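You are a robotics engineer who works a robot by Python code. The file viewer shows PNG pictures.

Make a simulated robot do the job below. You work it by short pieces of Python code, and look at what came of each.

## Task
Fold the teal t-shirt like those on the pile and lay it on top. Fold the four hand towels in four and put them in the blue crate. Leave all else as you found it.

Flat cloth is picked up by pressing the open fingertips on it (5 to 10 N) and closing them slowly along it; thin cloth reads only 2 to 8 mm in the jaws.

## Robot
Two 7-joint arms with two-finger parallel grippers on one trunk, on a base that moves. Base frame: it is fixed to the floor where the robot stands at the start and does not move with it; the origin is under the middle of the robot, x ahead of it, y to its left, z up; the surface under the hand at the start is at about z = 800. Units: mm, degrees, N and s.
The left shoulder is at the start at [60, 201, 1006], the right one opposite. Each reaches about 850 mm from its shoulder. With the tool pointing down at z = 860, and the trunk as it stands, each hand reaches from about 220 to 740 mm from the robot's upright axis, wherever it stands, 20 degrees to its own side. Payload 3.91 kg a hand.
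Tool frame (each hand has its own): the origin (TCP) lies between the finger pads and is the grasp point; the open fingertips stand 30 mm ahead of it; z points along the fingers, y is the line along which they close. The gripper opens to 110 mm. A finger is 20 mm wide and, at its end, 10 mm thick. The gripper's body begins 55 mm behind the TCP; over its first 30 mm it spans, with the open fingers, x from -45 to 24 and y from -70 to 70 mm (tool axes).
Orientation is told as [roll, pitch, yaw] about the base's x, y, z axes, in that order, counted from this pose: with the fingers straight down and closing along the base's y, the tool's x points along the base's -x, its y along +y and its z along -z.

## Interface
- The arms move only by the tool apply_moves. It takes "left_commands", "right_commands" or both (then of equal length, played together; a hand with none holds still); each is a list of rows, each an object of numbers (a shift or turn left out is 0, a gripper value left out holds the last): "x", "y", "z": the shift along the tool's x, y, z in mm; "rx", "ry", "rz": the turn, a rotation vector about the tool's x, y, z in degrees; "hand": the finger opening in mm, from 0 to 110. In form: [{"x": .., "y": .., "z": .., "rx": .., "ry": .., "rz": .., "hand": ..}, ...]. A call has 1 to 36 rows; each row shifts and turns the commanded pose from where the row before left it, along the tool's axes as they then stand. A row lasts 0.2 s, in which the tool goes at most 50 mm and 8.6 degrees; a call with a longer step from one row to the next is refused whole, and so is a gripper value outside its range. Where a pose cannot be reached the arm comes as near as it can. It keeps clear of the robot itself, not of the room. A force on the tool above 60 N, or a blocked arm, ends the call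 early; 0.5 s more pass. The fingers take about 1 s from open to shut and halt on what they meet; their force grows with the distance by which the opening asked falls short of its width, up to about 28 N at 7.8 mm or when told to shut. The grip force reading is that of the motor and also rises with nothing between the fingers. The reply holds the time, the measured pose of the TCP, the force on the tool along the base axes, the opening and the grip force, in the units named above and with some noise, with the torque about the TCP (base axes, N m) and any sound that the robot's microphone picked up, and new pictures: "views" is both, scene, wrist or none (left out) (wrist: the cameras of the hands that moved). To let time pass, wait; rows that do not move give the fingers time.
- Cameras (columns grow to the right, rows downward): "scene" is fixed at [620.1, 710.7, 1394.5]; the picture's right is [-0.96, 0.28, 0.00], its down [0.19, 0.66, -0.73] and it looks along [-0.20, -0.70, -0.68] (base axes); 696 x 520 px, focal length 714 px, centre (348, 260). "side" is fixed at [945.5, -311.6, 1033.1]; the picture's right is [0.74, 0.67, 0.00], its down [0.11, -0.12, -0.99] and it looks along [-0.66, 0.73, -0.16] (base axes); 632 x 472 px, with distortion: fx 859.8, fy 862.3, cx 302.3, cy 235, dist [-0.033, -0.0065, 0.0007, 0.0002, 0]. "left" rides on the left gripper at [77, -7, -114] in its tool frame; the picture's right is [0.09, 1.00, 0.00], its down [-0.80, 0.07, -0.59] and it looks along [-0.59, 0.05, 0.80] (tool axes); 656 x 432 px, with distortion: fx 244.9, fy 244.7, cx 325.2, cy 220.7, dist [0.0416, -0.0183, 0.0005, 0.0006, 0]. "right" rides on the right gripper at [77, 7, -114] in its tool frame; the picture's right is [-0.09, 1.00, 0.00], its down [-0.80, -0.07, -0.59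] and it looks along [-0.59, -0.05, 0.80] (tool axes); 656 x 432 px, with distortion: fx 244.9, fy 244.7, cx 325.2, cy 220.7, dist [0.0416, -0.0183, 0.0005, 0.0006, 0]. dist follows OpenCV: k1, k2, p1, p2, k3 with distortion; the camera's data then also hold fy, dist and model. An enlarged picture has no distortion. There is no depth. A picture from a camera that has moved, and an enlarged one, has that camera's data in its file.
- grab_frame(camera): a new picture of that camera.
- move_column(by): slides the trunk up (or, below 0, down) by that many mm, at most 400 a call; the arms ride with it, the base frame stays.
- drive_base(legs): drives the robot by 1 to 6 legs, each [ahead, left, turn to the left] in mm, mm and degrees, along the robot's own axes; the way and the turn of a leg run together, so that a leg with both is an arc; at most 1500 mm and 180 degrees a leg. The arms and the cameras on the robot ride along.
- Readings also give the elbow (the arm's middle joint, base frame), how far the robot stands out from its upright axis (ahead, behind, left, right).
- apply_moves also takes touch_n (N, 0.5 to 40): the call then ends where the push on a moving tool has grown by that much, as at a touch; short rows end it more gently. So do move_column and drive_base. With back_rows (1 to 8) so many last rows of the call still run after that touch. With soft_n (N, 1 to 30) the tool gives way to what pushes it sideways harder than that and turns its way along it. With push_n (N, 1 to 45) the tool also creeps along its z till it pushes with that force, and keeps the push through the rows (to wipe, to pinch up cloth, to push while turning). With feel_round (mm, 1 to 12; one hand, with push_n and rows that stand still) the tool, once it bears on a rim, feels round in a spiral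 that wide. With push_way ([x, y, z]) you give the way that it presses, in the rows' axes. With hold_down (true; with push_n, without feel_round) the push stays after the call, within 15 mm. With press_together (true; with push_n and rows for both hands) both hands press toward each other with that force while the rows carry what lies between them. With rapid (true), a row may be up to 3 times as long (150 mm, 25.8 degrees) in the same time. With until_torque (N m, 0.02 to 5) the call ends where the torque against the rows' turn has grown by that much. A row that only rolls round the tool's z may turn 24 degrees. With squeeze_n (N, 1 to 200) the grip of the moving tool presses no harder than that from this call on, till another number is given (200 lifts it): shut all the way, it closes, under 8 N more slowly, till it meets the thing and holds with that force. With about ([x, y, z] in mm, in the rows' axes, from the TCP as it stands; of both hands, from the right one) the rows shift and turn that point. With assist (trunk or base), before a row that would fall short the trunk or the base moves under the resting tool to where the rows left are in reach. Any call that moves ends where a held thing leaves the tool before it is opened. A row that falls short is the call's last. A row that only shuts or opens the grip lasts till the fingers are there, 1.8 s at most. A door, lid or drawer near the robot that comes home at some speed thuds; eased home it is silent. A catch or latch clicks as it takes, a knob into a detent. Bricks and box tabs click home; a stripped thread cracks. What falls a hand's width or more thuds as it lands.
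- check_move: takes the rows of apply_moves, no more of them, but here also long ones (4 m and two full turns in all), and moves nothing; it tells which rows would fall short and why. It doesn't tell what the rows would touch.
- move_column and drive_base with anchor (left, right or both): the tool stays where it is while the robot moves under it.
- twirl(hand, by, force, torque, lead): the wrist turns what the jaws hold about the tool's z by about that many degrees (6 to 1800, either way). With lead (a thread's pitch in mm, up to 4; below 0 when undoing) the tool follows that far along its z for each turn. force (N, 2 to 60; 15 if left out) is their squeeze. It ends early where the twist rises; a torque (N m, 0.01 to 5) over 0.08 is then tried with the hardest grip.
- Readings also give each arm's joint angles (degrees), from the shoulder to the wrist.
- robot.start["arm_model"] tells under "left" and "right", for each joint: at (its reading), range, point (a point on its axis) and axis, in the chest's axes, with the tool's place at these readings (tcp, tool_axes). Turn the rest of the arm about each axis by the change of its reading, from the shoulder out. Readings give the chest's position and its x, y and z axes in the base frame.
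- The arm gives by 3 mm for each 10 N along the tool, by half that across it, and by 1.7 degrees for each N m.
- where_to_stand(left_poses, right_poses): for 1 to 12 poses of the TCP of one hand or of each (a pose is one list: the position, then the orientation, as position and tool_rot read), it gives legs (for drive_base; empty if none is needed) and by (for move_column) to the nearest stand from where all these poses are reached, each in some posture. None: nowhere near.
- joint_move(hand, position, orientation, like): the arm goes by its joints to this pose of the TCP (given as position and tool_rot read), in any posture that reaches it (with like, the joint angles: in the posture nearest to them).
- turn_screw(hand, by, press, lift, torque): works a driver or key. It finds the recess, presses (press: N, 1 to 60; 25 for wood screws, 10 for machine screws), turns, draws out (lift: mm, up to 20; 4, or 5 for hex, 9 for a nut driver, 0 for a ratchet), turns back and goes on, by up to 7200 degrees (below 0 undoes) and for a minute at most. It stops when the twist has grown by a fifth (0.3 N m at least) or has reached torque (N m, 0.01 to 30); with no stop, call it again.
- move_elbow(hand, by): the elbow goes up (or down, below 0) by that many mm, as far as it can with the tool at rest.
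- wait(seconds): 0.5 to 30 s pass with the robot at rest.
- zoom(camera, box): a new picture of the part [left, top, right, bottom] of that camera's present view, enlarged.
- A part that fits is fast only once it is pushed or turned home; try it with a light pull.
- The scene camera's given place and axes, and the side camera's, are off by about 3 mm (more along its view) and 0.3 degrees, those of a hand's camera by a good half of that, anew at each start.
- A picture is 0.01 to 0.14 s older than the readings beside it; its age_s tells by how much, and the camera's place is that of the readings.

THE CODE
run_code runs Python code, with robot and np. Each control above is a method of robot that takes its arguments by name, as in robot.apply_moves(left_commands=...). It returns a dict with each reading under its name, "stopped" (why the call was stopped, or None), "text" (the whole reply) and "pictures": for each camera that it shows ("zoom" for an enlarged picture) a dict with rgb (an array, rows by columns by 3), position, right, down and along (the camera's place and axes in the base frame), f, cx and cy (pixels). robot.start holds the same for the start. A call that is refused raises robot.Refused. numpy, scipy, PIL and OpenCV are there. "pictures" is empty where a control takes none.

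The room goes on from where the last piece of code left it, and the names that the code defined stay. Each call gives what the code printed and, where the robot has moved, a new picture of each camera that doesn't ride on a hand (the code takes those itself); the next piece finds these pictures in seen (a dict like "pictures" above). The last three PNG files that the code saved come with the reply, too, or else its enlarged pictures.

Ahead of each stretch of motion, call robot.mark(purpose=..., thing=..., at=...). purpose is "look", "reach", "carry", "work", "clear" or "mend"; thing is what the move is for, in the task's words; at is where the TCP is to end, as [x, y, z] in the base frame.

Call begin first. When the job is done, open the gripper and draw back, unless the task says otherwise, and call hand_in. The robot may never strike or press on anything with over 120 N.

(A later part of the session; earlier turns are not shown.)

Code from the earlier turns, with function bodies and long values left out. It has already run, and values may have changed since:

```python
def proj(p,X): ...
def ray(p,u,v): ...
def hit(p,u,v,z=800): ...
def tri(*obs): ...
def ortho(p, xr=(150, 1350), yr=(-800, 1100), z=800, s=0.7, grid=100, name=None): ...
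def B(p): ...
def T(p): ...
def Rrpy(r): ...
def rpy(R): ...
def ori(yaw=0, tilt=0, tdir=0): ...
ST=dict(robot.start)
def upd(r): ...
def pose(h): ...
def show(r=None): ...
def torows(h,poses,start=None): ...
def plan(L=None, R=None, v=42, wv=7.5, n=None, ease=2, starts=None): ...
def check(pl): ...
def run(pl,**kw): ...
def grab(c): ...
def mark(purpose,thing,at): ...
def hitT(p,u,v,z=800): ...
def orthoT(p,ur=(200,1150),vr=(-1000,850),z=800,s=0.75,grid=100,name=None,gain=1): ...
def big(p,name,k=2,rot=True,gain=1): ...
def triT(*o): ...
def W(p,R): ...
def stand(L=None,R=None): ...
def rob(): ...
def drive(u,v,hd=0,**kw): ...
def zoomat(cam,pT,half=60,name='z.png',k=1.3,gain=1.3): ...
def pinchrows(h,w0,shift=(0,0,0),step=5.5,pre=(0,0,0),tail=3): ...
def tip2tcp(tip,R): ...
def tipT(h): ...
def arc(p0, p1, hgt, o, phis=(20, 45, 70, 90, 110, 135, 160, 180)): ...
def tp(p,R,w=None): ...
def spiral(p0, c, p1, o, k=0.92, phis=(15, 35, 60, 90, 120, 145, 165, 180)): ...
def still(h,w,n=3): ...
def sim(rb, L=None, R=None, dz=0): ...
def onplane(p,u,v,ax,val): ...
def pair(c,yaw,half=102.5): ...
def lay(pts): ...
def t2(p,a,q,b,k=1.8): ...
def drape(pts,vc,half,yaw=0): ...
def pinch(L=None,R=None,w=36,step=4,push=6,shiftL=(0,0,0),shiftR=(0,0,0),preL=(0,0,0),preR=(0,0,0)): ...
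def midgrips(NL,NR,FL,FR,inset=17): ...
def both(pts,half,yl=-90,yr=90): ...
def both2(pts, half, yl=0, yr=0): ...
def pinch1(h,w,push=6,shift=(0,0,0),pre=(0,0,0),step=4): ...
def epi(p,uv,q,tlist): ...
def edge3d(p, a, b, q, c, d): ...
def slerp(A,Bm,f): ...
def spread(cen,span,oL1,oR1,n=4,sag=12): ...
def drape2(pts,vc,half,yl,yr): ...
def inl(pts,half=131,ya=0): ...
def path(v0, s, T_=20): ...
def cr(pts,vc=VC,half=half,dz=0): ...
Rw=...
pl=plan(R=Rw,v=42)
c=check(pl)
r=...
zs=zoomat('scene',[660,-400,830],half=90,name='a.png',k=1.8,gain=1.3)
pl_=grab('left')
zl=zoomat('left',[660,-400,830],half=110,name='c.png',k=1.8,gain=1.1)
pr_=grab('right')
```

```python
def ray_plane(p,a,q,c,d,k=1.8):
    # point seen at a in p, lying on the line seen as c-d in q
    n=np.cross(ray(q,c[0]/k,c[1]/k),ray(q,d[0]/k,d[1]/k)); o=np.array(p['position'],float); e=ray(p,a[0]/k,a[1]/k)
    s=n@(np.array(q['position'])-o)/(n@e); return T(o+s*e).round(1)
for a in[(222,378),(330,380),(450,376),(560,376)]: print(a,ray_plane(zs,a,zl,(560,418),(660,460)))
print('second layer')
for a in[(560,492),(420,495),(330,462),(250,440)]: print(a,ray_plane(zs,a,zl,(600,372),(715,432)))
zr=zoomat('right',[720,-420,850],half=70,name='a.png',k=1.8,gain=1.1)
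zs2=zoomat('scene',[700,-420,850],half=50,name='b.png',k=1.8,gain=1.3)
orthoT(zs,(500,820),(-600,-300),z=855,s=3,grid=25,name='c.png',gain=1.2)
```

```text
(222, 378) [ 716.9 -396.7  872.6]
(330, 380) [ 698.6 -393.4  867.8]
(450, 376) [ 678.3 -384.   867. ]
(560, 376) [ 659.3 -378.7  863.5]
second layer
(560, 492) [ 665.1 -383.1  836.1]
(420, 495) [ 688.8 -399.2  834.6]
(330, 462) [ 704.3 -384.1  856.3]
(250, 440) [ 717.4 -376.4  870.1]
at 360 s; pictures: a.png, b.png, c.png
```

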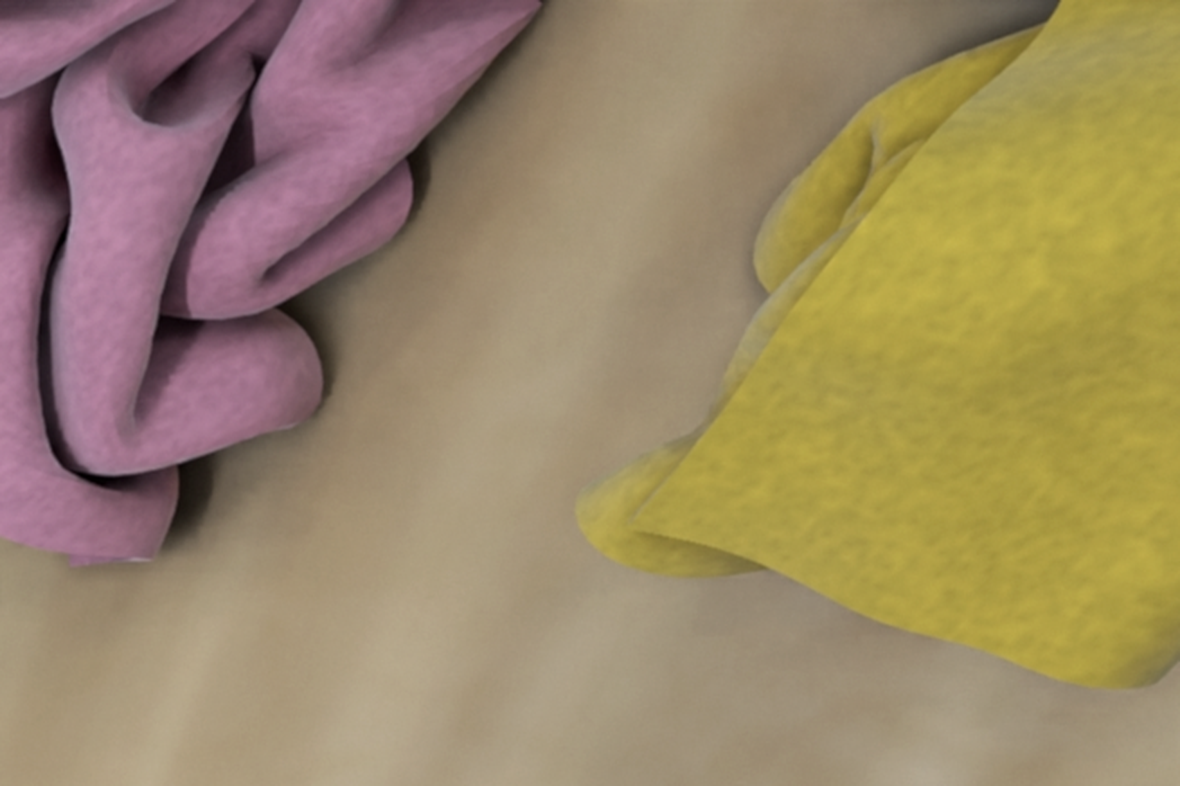

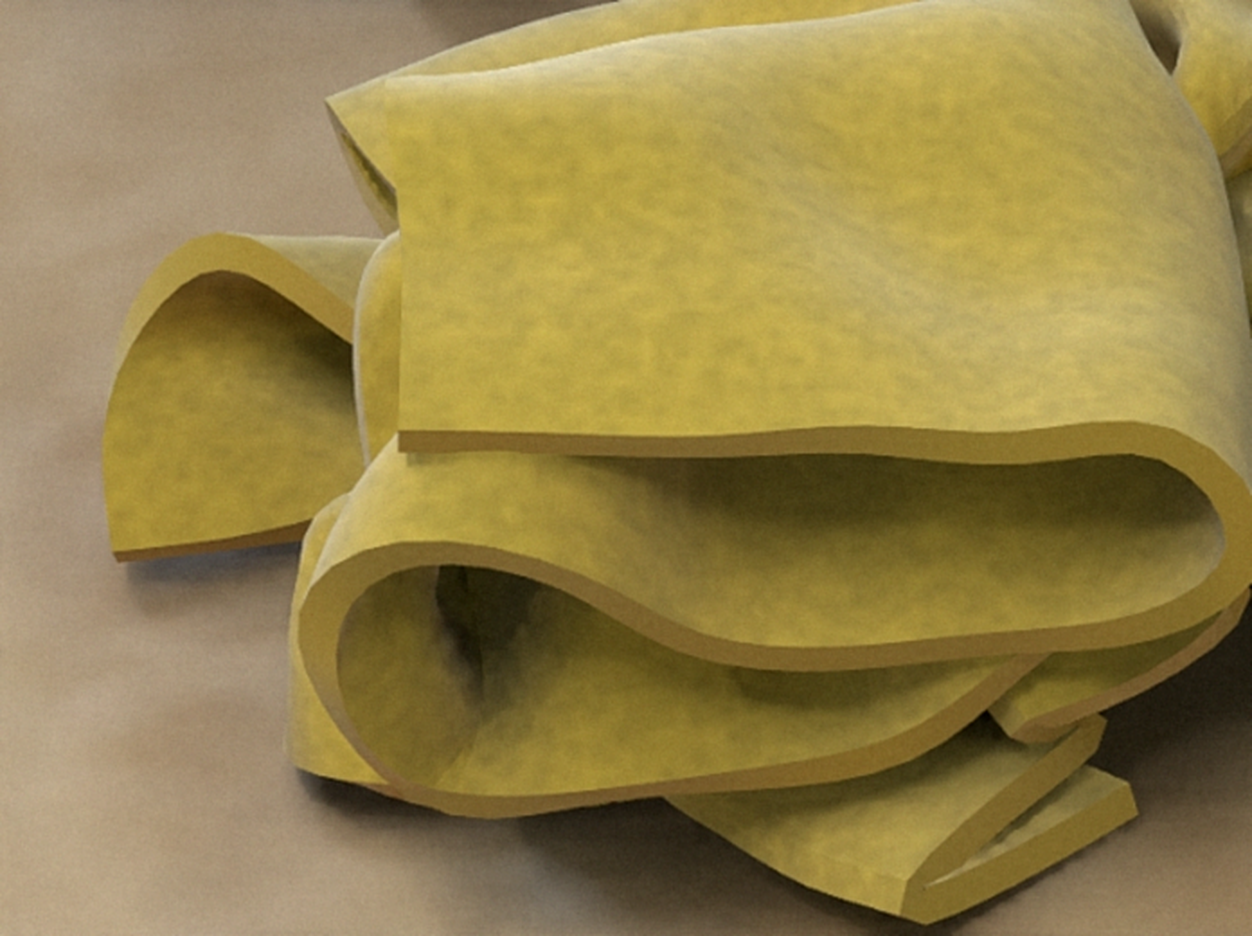

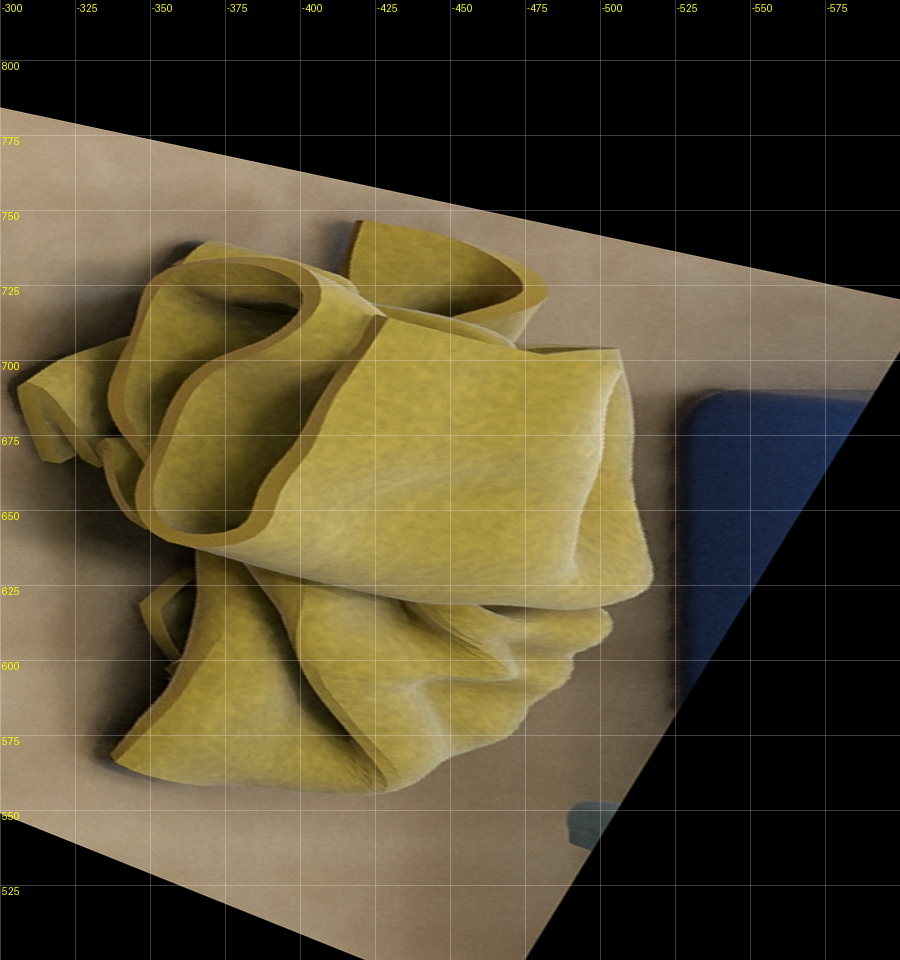

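```python
print('A',t2(zs2,(400,431),zr,(632,528)))
print('loop top',t2(zs2,(1130,422),zr,(1110,688)))
for a in[(500,432),(600,435),(720,434),(860,425),(1010,432)]: print(a,ray_plane(zs2,a,zr,(700,545),(1050,675)))
print('short edge')
for a in[(400,330),(398,200),(388,85)]: print(a,ray_plane(zs2,a,zr,(660,495),(940,125)))
print('second layer edge (v from right cam?)')
print(t2(zs2,(300,620),zr,(577,515)))
for a in[(420,542),(540,560),(640,612),(760,647),(900,645)]:
    print(a,[hitT(zs2,a[0]/1.8,a[1]/1.8,z).round() for z in(825,840,855)])
for a in[(600,372),(640,385),(680,408),(715,432)]:
    print(a,[hitT(zl,a[0]/1.8,a[1]/1.8,z).round() for z in(825,840,855)])
```

```text
A (array([ 714.3, -403.7,  868.7]), array([1.7, 1.7]))
loop top (array([ 640.8, -381. ,  858.1]), array([4.9, 4.9]))
(500, 432) [ 706.4 -402.3  866.7]
(600, 435) [ 697.1 -399.1  865. ]
(720, 434) [ 685.6 -395.2  863.4]
(860, 425) [ 671.9 -390.7  862.3]
(1010, 432) [ 657.7 -385.7  859.5]
short edge
(400, 330) [ 742.2  -33.1 1086.8]
(398, 200) [ 736.8  -68.  1076.7]
(388, 85) [ 737.3  -41.9 1098.7]
second layer edge (v from right cam?)
(array([ 730. , -402.2,  850.8]), array([2.2, 2.2]))
(420, 542) [array([ 714., -457.,  825.]), array([ 716., -431.,  840.]), array([ 718., -405.,  855.])]
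(540, 560) [array([ 703., -446.,  825.]), array([ 705., -420.,  840.]), array([ 707., -395.,  855.])]
(640, 612) [array([ 696., -429.,  825.]), array([ 699., -404.,  840.]), array([ 701., -379.,  855.])]
(760, 647) [array([ 686., -415.,  825.]), array([ 689., -390.,  840.]), array([ 692., -365.,  855.])]
(900, 645) [array([ 673., -407.,  825.]), array([ 676., -382.,  840.]), array([ 679., -358.,  855.])]
(600, 372) [array([ 661., -393.,  825.]), array([ 657., -374.,  840.]), array([ 654., -355.,  855.])]
(640, 385) [array([ 677., -399.,  825.]), array([ 673., -379.,  840.]), array([ 668., -360.,  855.])]
(680, 408) [array([ 694., -410.,  825.]), array([ 689., -391.,  840.]), array([ 685., -371.,  855.])]
(715, 432) [array([ 711., -424.,  825.]), array([ 706., -403.,  840.]), array([ 700., -383.,  855.])]
at 360 s; pictures: none, as the robot has not moved
```

```python
E=np.array([689,-396,866.])
def apr(az,t,d,z=0): 
    e=np.array([np.cos(np.radians(az)),np.sin(np.radians(az)),0]); return tp(E+e*d+[0,0,z],ori(az+90,t,az),30)
for az,t in[(-107,70),(-100,68),(-90,68)]:
    Lw=[apr(az,t-15,-130,70),apr(az,t,-45,3),apr(az,t,24,0)]
    Lw+=[tp([670,-400,1000],ori(az+100,60,az+10)),tp([630,-340,1250],ori(45,55,-45)),tp([610,-280,1420],ori(90,60,0))]
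    print(az,t); c=check(plan(L=Lw))
Rw=[tp([600,-560,1250],ori(90,35,30),44),tp([560,-640,1080],ori(90,35,90),44)]
c=check(plan(R=Rw))
```

```text
-107 70
34 rows: left hand would fall short: row 8, 9, 10, 11, 13, 14 (row 8: joint 4 at its end (1 is at the shoulder); short by 11.0 mm and 4.0 degrees; another posture of the arm reaches the last pose; with assist the robot looks for a place from which the rows are in reach)
-100 68
34 rows: every row is in reach
-90 68
35 rows: every row is in reach
12 rows: every row is in reach
at 360 s; pictures: scene, side
```

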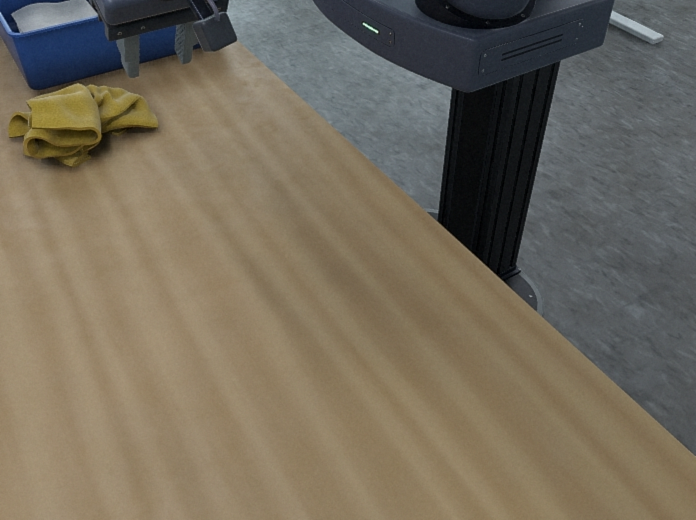

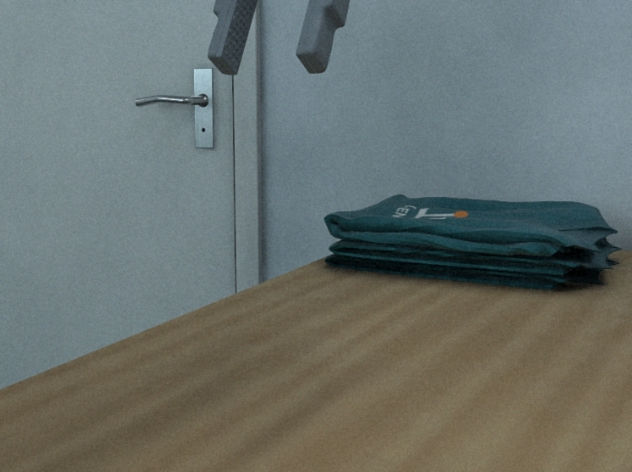

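```python
az,t=-98,68
Lw=[apr(az,t-15,-130,70),apr(az,t,-28,2)]
pl=plan(L=Lw,R=Rw,v=42); c=check(pl)
if 'every row' in c['text']:
    mark('mend','yellow hand towel',[696,-340,879])
    r=run(pl); show(r)
    pl_=grab('left'); 
    zl=zoomat('left',E,half=75,name='a.png',k=1.8,gain=1.1)
    pr_=grab('right'); zr=zoomat('right',E,half=80,name='b.png',k=1.8,gain=1.1)
```

```text
19 rows: every row is in reach
left T [ 696.8 -340.4  879. ] rpyT [-67.7   0.1  -8.2] F [-0.4 -0.5 -1.1] w 29.7 gf 0.1 q [10.0, 91.7, 15.0, 29.8, 30.5, 78.0, -26.5] elb [ 452. -105. 1109.]
right T [ 559.4 -656.5 1104.7] rpyT [  0.2 -34.9  89.7] F [-0.  -0.8 -0.3] w 43.8 gf 0.1 q [2.0, 31.4, -27.0, 78.4, 27.3, 81.2, -122.3] elb [ 296. -665. 1408.]
t 364.9 robot [  60.1 -360.1] -0.1 chest z 1138.8 [720.0, 290.0, 320.0, 480.0]
at 365 s; pictures: scene, side, a.png, b.png
```

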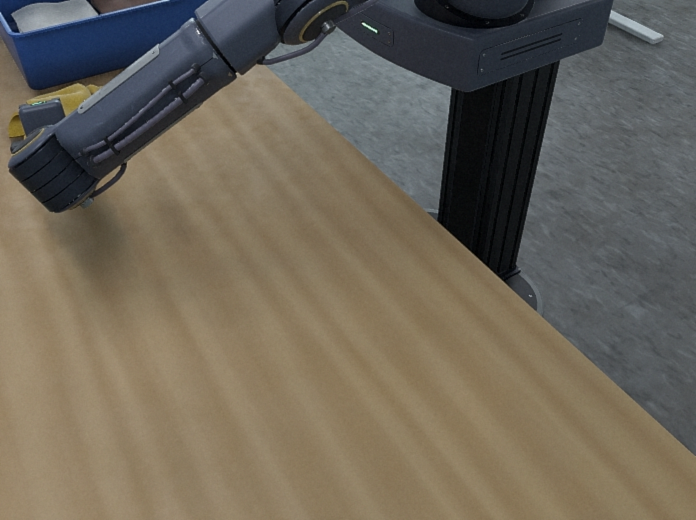

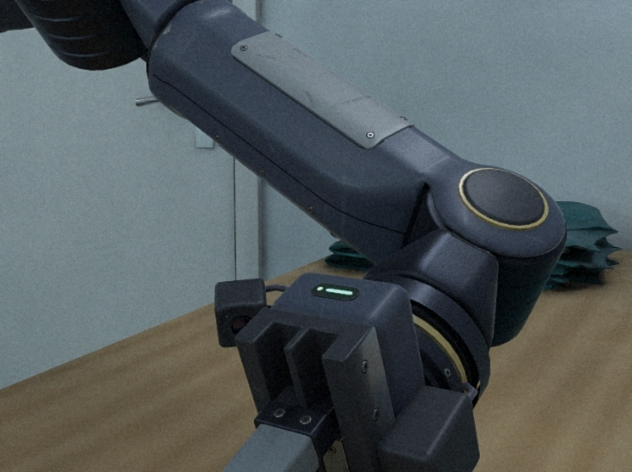

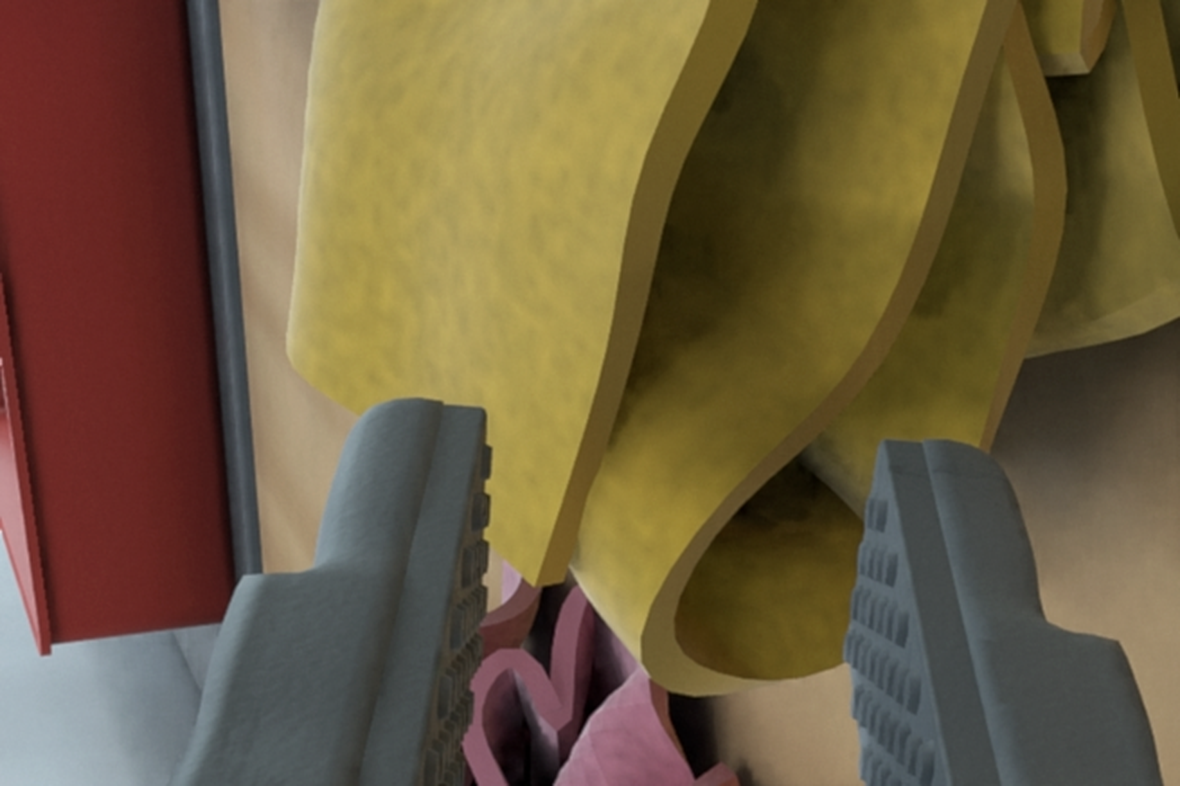

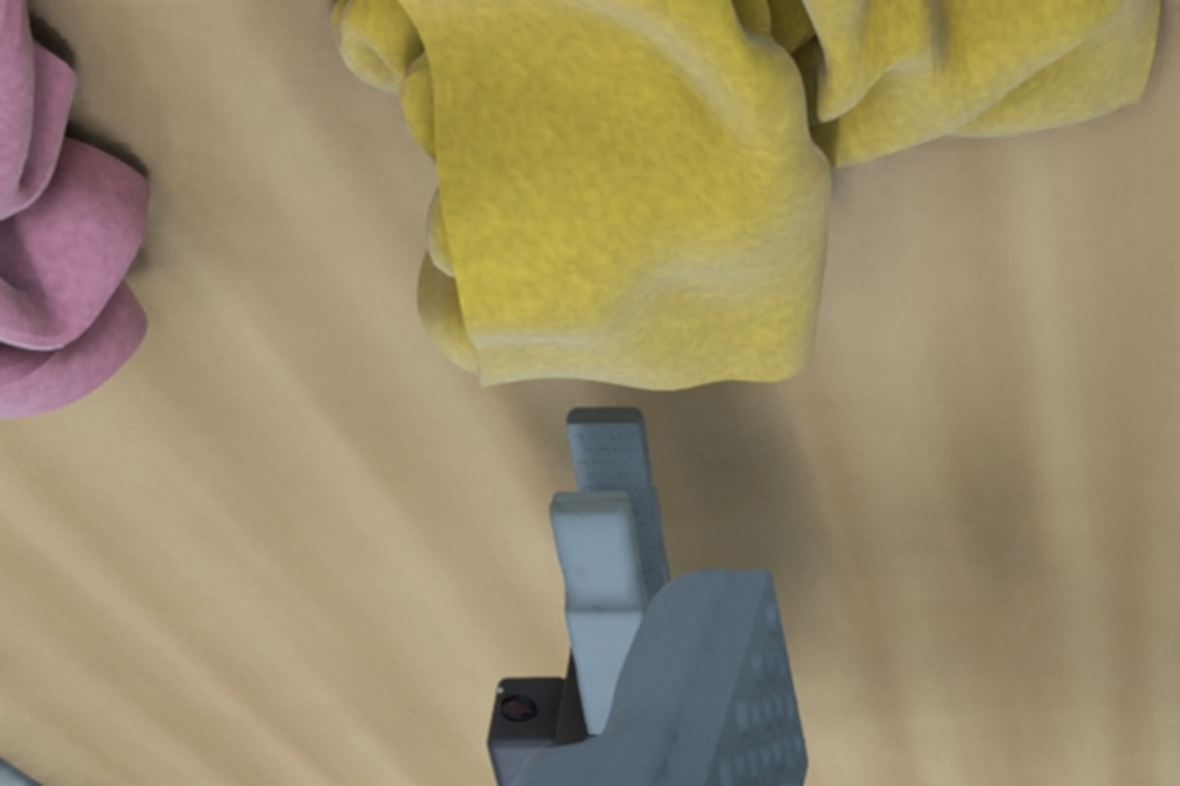

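```python
print('A',t2(zl,(535,585),zr,(483,387)),t2(zl,(535,585),zs2,(400,431)))
for nm,pts in(('flap bottom',[(565,583),(600,470),(630,360),(655,240)]),('2nd top',[(642,640),(690,540),(770,455),(850,370),(905,260)])):
    for a in pts:
        o=T(zl['position']);e=T(ray(zl,a[0]/1.8,a[1]/1.8)); n=np.array([0.29,0.96,0]); 
        print(nm,a,[(o+e*(n@(E+n*d-o))/(n@e)).round(1) for d in(0,5)])
print(tipT('left'))
```

```text
A (array([ 712.1, -406.1,  868.2]), array([0.2, 0.2])) (array([ 715. , -412.2,  865.3]), array([0.8, 0.8]))
flap bottom (565, 583) [array([ 710.6, -402.5,  866.1]), array([ 708. , -396.5,  868.2])]
flap bottom (600, 470) [array([ 697.4, -398.5,  863.9]), array([ 695.3, -392.7,  866.1])]
flap bottom (630, 360) [array([ 685.6, -395. ,  862.4]), array([ 683.8, -389.2,  864.7])]
flap bottom (655, 240) [array([ 673.7, -391.4,  861.6]), array([ 672.4, -385.7,  864. ])]
2nd top (642, 640) [array([ 719.6, -405.2,  856.2]), array([ 716.7, -399.1,  858.7])]
2nd top (690, 540) [array([ 707.1, -401.5,  852.6]), array([ 704.6, -395.5,  855.2])]
2nd top (770, 455) [array([ 697.7, -398.6,  845.3]), array([ 695.6, -392.7,  848.2])]
2nd top (850, 370) [array([ 688.7, -395.9,  838.2]), array([ 686.9, -390.1,  841.4])]
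2nd top (905, 260) [array([ 677.3, -392.5,  835. ]), array([ 675.8, -386.8,  838.3])]
[ 692.85392129 -367.83860894  867.61633255]
at 365 s; pictures: none, as the robot has not moved
```

```python
mark('mend','yellow hand towel',[689,-396,878])
r=run(plan(L=[apr(az,t,28,1)],v=14))
r=run({'left':[dict(hand=0.),dict(x=0.),dict(x=0.)]}); show(r)
zl=zoomat('left',tipT('left'),half=75,name='a.png',k=1.5,gain=1.1)
zr=zoomat('right',E,half=80,name='b.png',k=1.5,gain=1.1)
```

```text
left T [ 688.8 -396.   878.8] rpyT [-68.1   0.1  -7.8] F [ 0.1 -0.5 -1. ] w 7.7 gf 24.8 q [6.2, 92.0, 16.5, 34.0, 31.7, 71.1, -26.1] elb [ 456. -127. 1115.]
right T [ 559.5 -656.8 1104.7] rpyT [  0.2 -34.9  89.7] F [-0.  -0.8 -0.5] w 43.8 gf 0.0 q [2.1, 31.4, -27.0, 78.3, 27.4, 81.2, -122.3] elb [ 296. -665. 1408.]
t 368.3 robot [  60.1 -360.1] -0.1 chest z 1138.8 [710.0, 290.0, 310.0, 480.0]
at 368 s; pictures: scene, side, a.png, b.png
```

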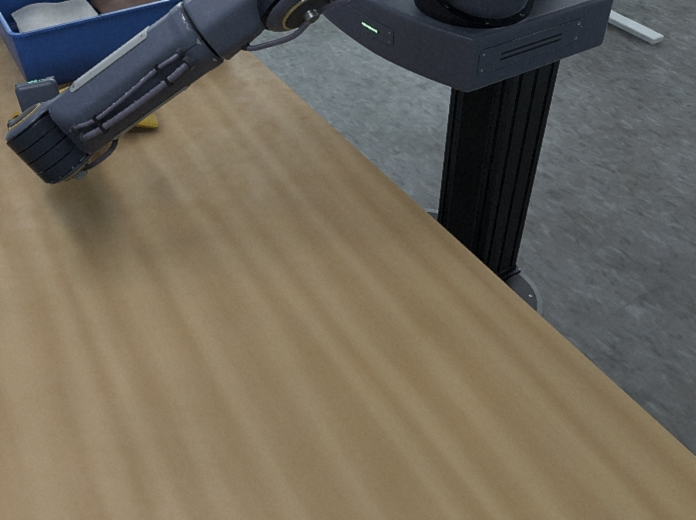

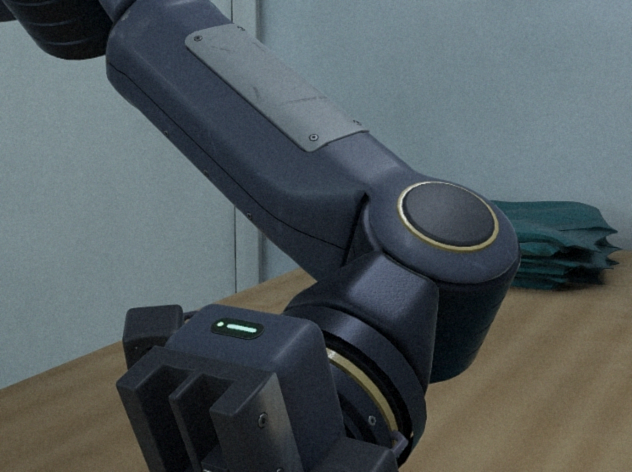

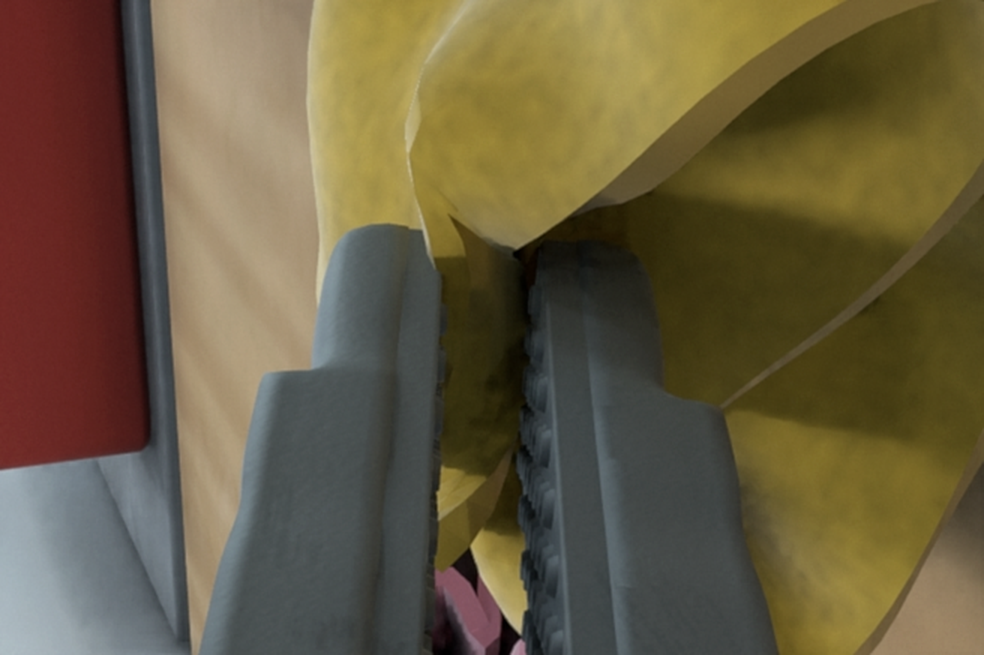

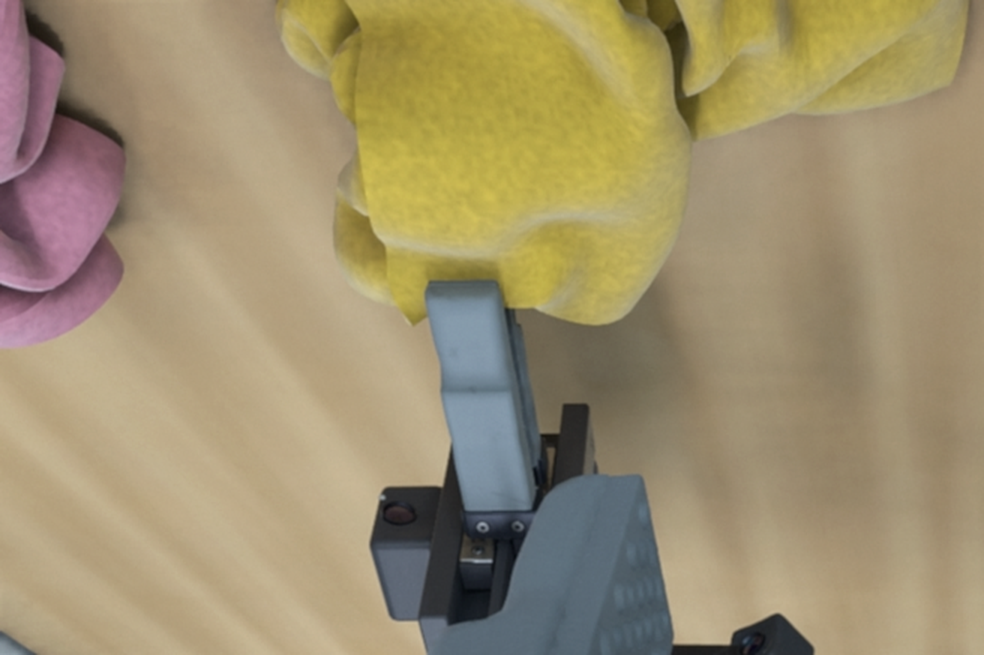

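```python
mark('carry','yellow hand towel',[670,-390,1010])
r=run(plan(L=[tp([672,-405,990],ori(az+100,60,az+10))],v=25)); show(r)
zl=zoomat('left',tipT('left'),half=100,name='a.png',k=1.5,gain=1.1)
zr=zoomat('right',tipT('left')-[0,0,30],half=110,name='b.png',k=1.5,gain=1.1)
```

```text
left T [ 670.4 -379.  1005.1] rpyT [-60.2   0.    1.8] F [ 0.2 -0.7 -1.2] w 7.7 gf 24.4 q [4.8, 64.0, 15.6, 66.2, 33.6, 52.5, -18.1] elb [ 422.  -82. 1269.]
right T [ 559.6 -656.6 1104.8] rpyT [  0.2 -34.9  89.7] F [-0.2 -0.7 -0.4] w 43.8 gf 0.1 q [2.1, 31.4, -27.0, 78.3, 27.4, 81.3, -122.3] elb [ 296. -665. 1408.]
t 370.3 robot [  60.1 -360.1] -0.1 chest z 1138.8 [660.0, 290.0, 350.0, 480.0]
at 371 s; pictures: scene, side, a.png, b.png
```

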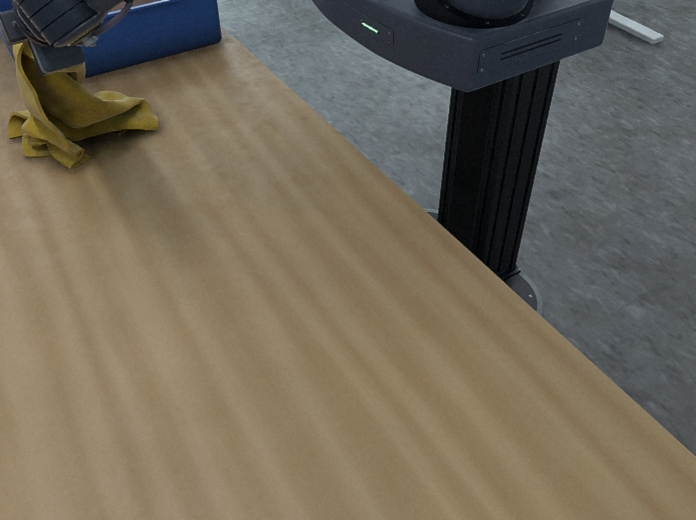

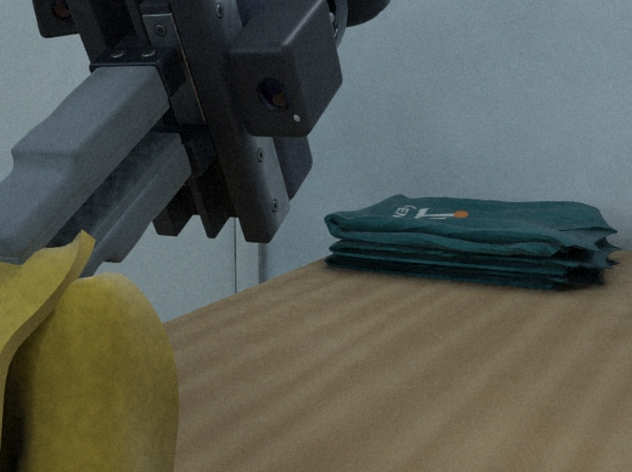

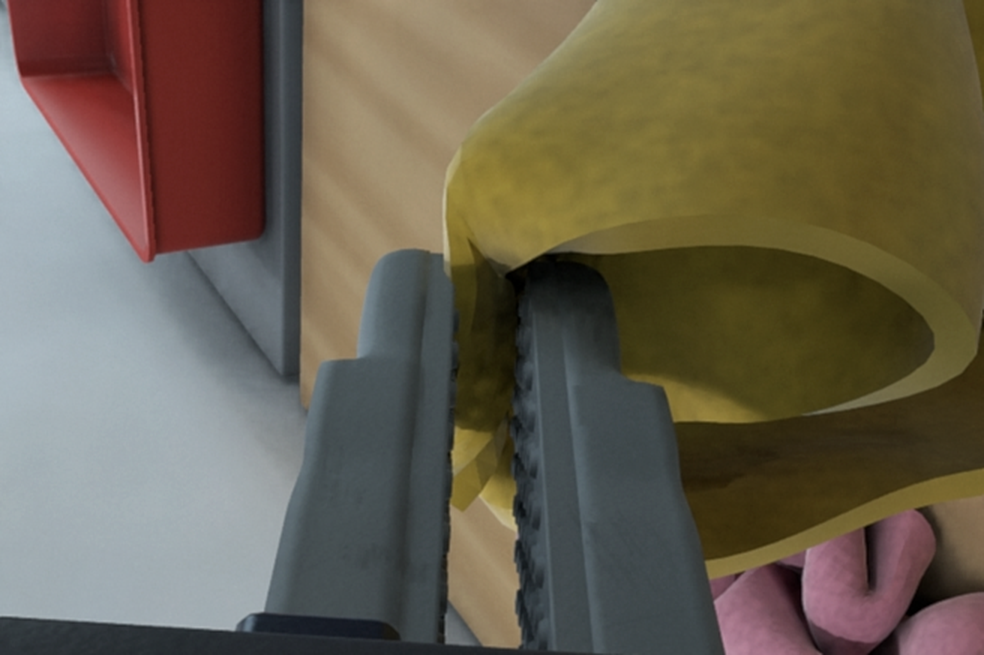

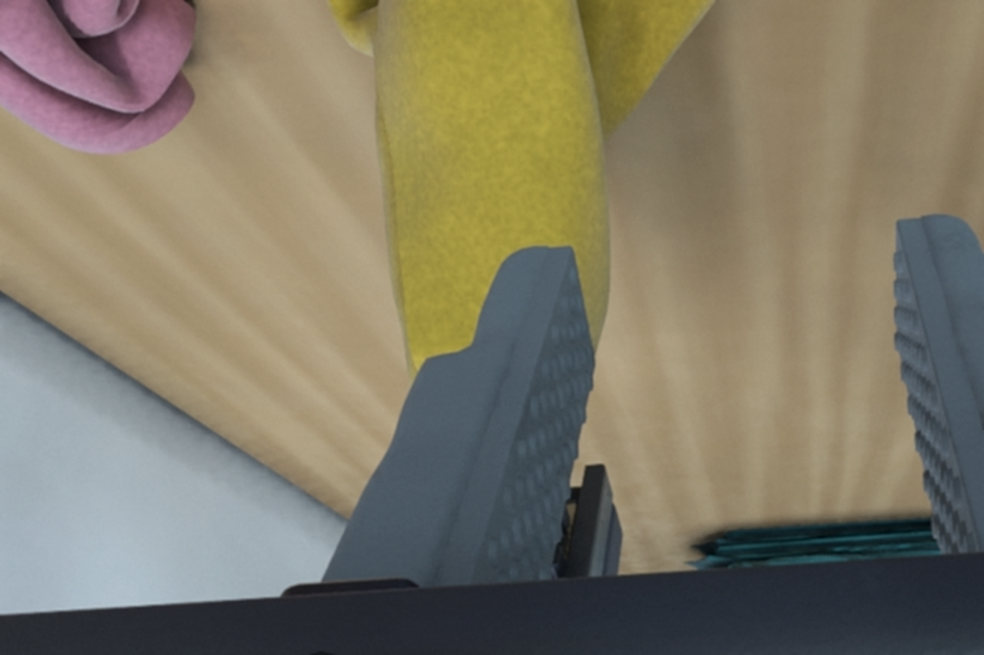

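```python
Lw=[tp([650,-380,1200],ori(30,57,-60)),tp([610,-330,1410],ori(80,58,-10))]
pl=plan(L=Lw,v=32,wv=6); c=check(pl)
if 'every row' in c['text']:
    mark('carry','yellow hand towel',[675,-10,1425])
    r=run(pl); show(r)
    if ST['left_grip_width']>2:
        r=drive(150,-40,0); show(r)
        pr_=grab('right'); big(pr_,'a.png',1.6)
```

```text
18 rows: every row is in reach
left T [ 584.5 -326.1 1425.6] rpyT [-58.1   0.1  80.3] F [0.3 0.2 0. ] w 7.3 gf 24.1 q [-76.3, 18.1, -46.1, 76.7, -28.0, 46.9, 117.8] elb [ 144. -142. 1476.]
right T [ 559.6 -656.9 1104.6] rpyT [  0.2 -34.9  89.7] F [-0.2 -0.7 -0.2] w 43.8 gf 0.0 q [2.1, 31.6, -27.0, 78.1, 27.4, 81.3, -122.3] elb [ 297. -665. 1407.]
t 374.9 robot [  60.1 -360.1] -0.1 chest z 1138.6 [560.0, 290.0, 290.0, 480.0]
left T [ 671.8   -5.9 1426.1] rpyT [-58.1   0.   80.3] F [ 0.1 -0.   0.2] w 7.3 gf 23.4 q [-76.4, 18.0, -46.1, 76.7, -28.1, 46.9, 117.8] elb [ 233.  179. 1476.]
right T [ 648.1 -336.8 1104.5] rpyT [  0.1 -35.   89.8] F [-0.3 -0.7 -0.3] w 43.8 gf 0.0 q [2.2, 31.6, -27.0, 78.1, 27.4, 81.3, -122.3] elb [ 386. -343. 1407.]
t 377.2 robot [149.9 -36.4] -0.2 chest z 1138.7 [560.0, 290.0, 290.0, 480.0]
at 377 s; pictures: scene, side, a.png
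```

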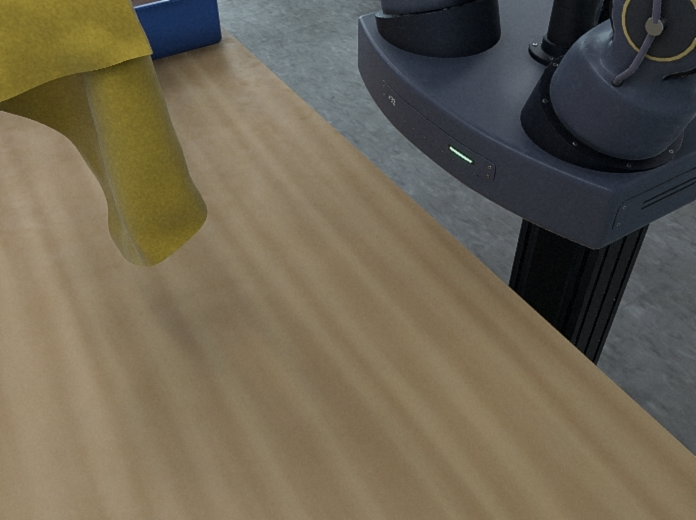

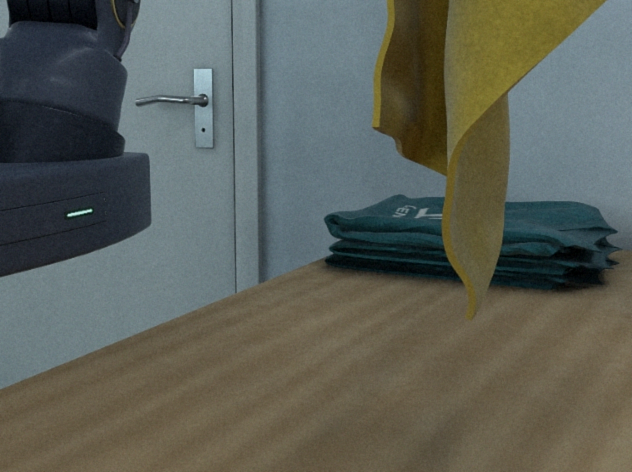

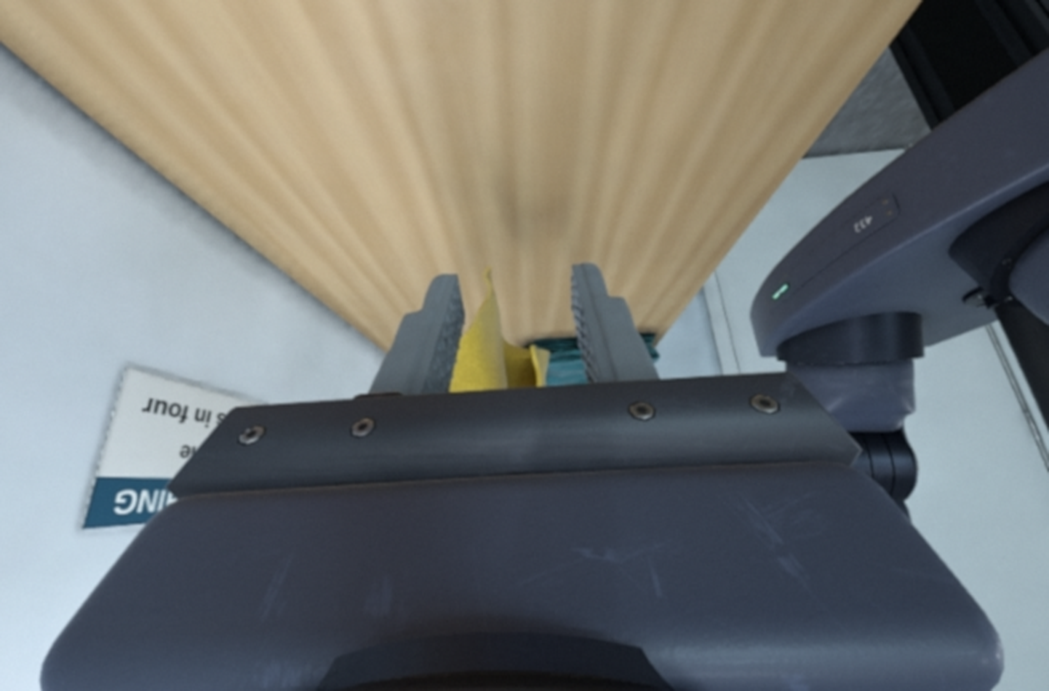

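```python
zs=zoomat('scene',[660,20,1000],half=130,name='a.png',k=1.5,gain=1.5)
zd=zoomat('side',[660,0,1000],half=170,name='b.png',k=1.8,gain=1.8)
zr=zoomat('right',[660,0,980],half=70,name='c.png',k=1.5,gain=1.2)
ps_=grab('side')
for a in[(375,127),(472,320),(447,175)]:
    print(a,[onplane(ps_,*a,1,v).round() for v in(-50,0,50)])
```

```text
(375, 127) [array([ 629.,  -50., 1012.]), array([ 609.,    0., 1010.]), array([ 589.,   50., 1008.])]
(472, 320) [array([694., -50., 897.]), array([681.,   0., 883.]), array([667.,  50., 870.])]
(447, 175) [array([676., -50., 984.]), array([661.,   0., 980.]), array([646.,  50., 975.])]
at 382 s; pictures: a.png, b.png, c.png
```

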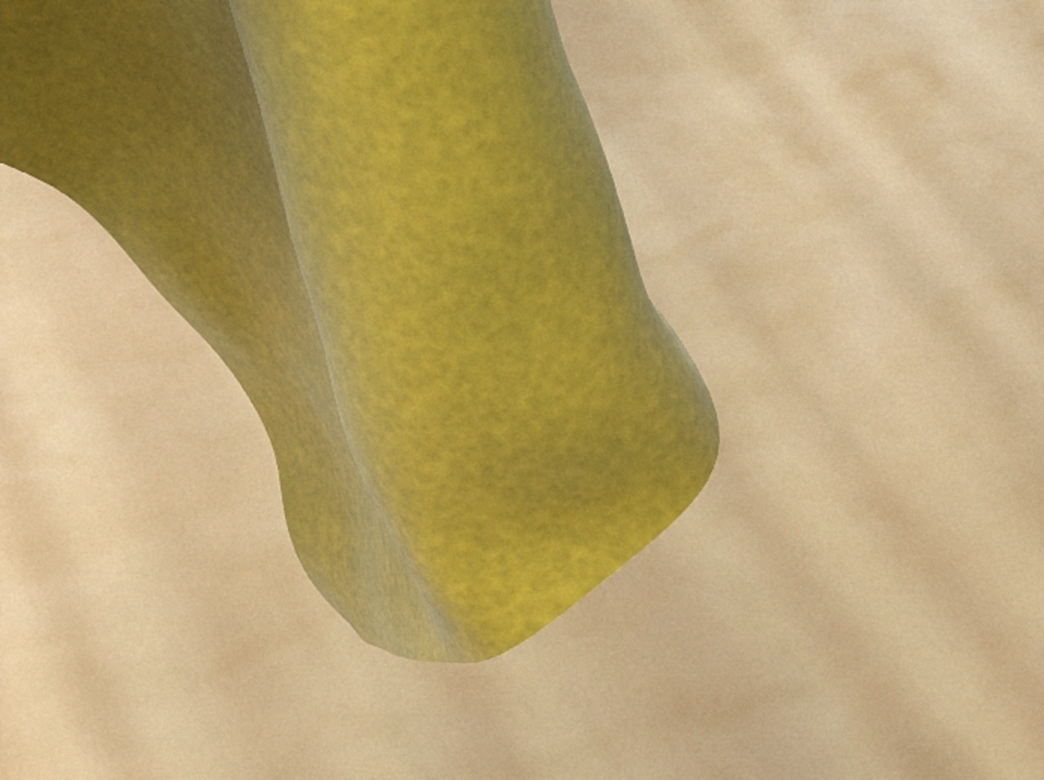

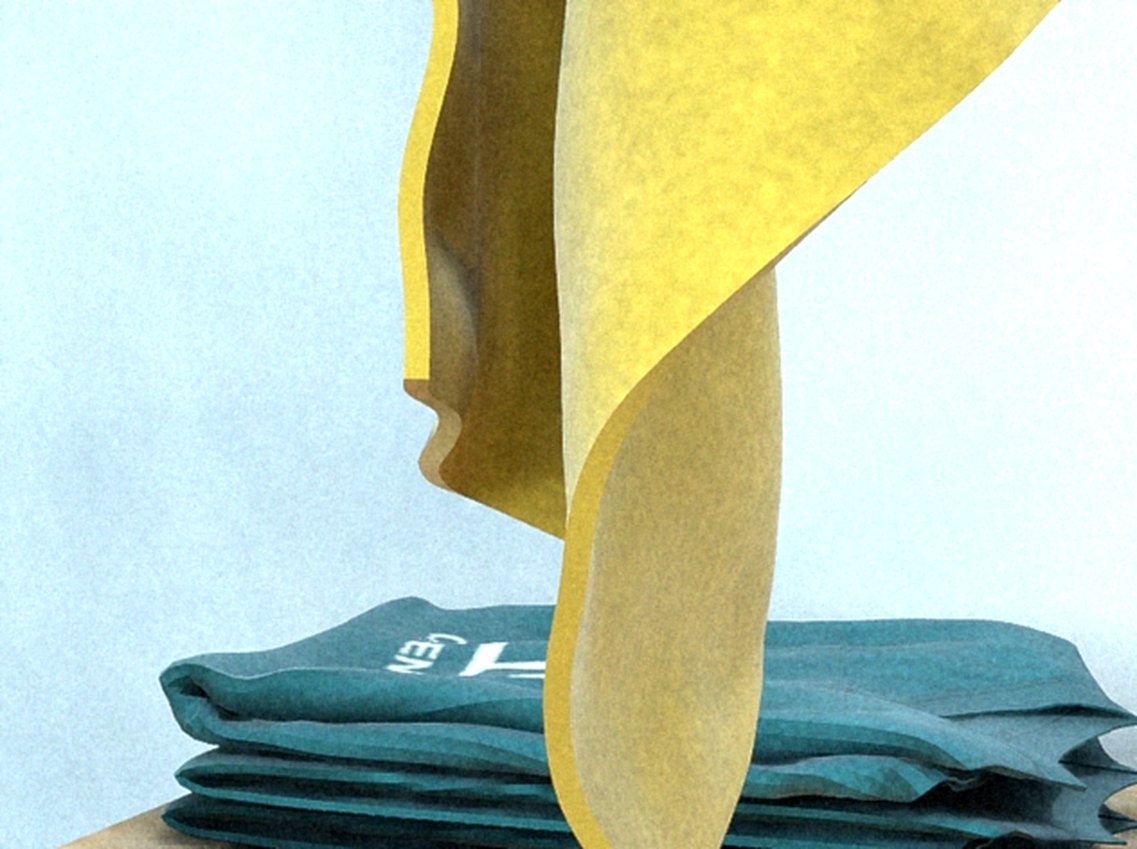

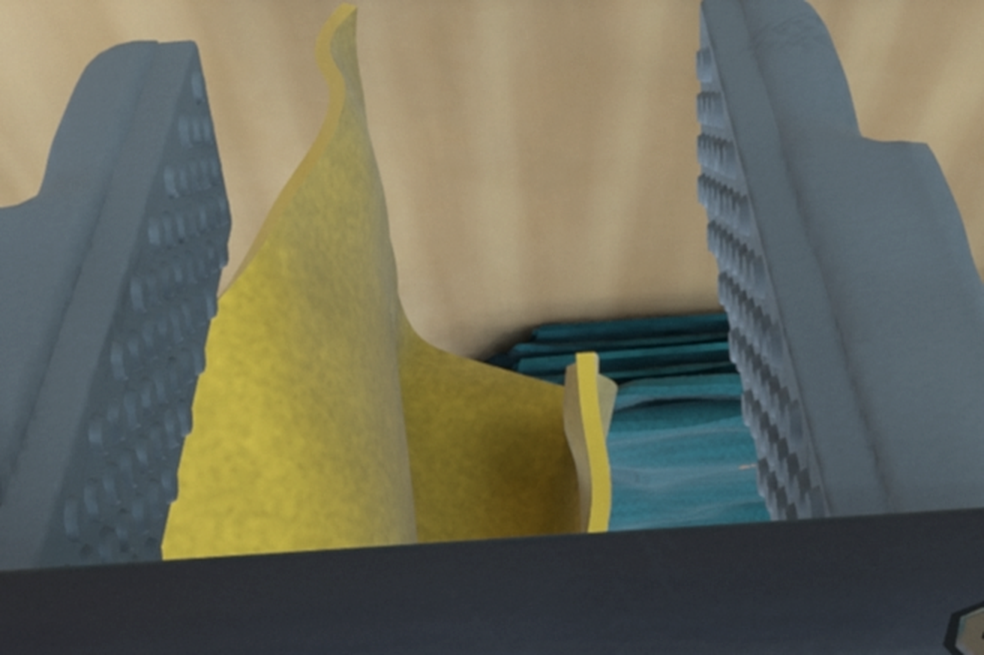

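```python
def t3(p,a,k1,q,b,k2): return triT((p,a[0]/k1,a[1]/k1),(q,b[0]/k2,b[1]/k2))
zd=zoomat('side',[625,-20,1030],half=90,name='b.png',k=1.5,gain=1.4)
zr=zoomat('right',[625,-20,1010],half=45,name='c.png',k=1.5,gain=1.2)
zl=zoomat('left',[640,0,1050],half=100,name='a.png',k=1.5,gain=1.2)
```

```text
at 387 s; pictures: b.png, c.png, a.png
```

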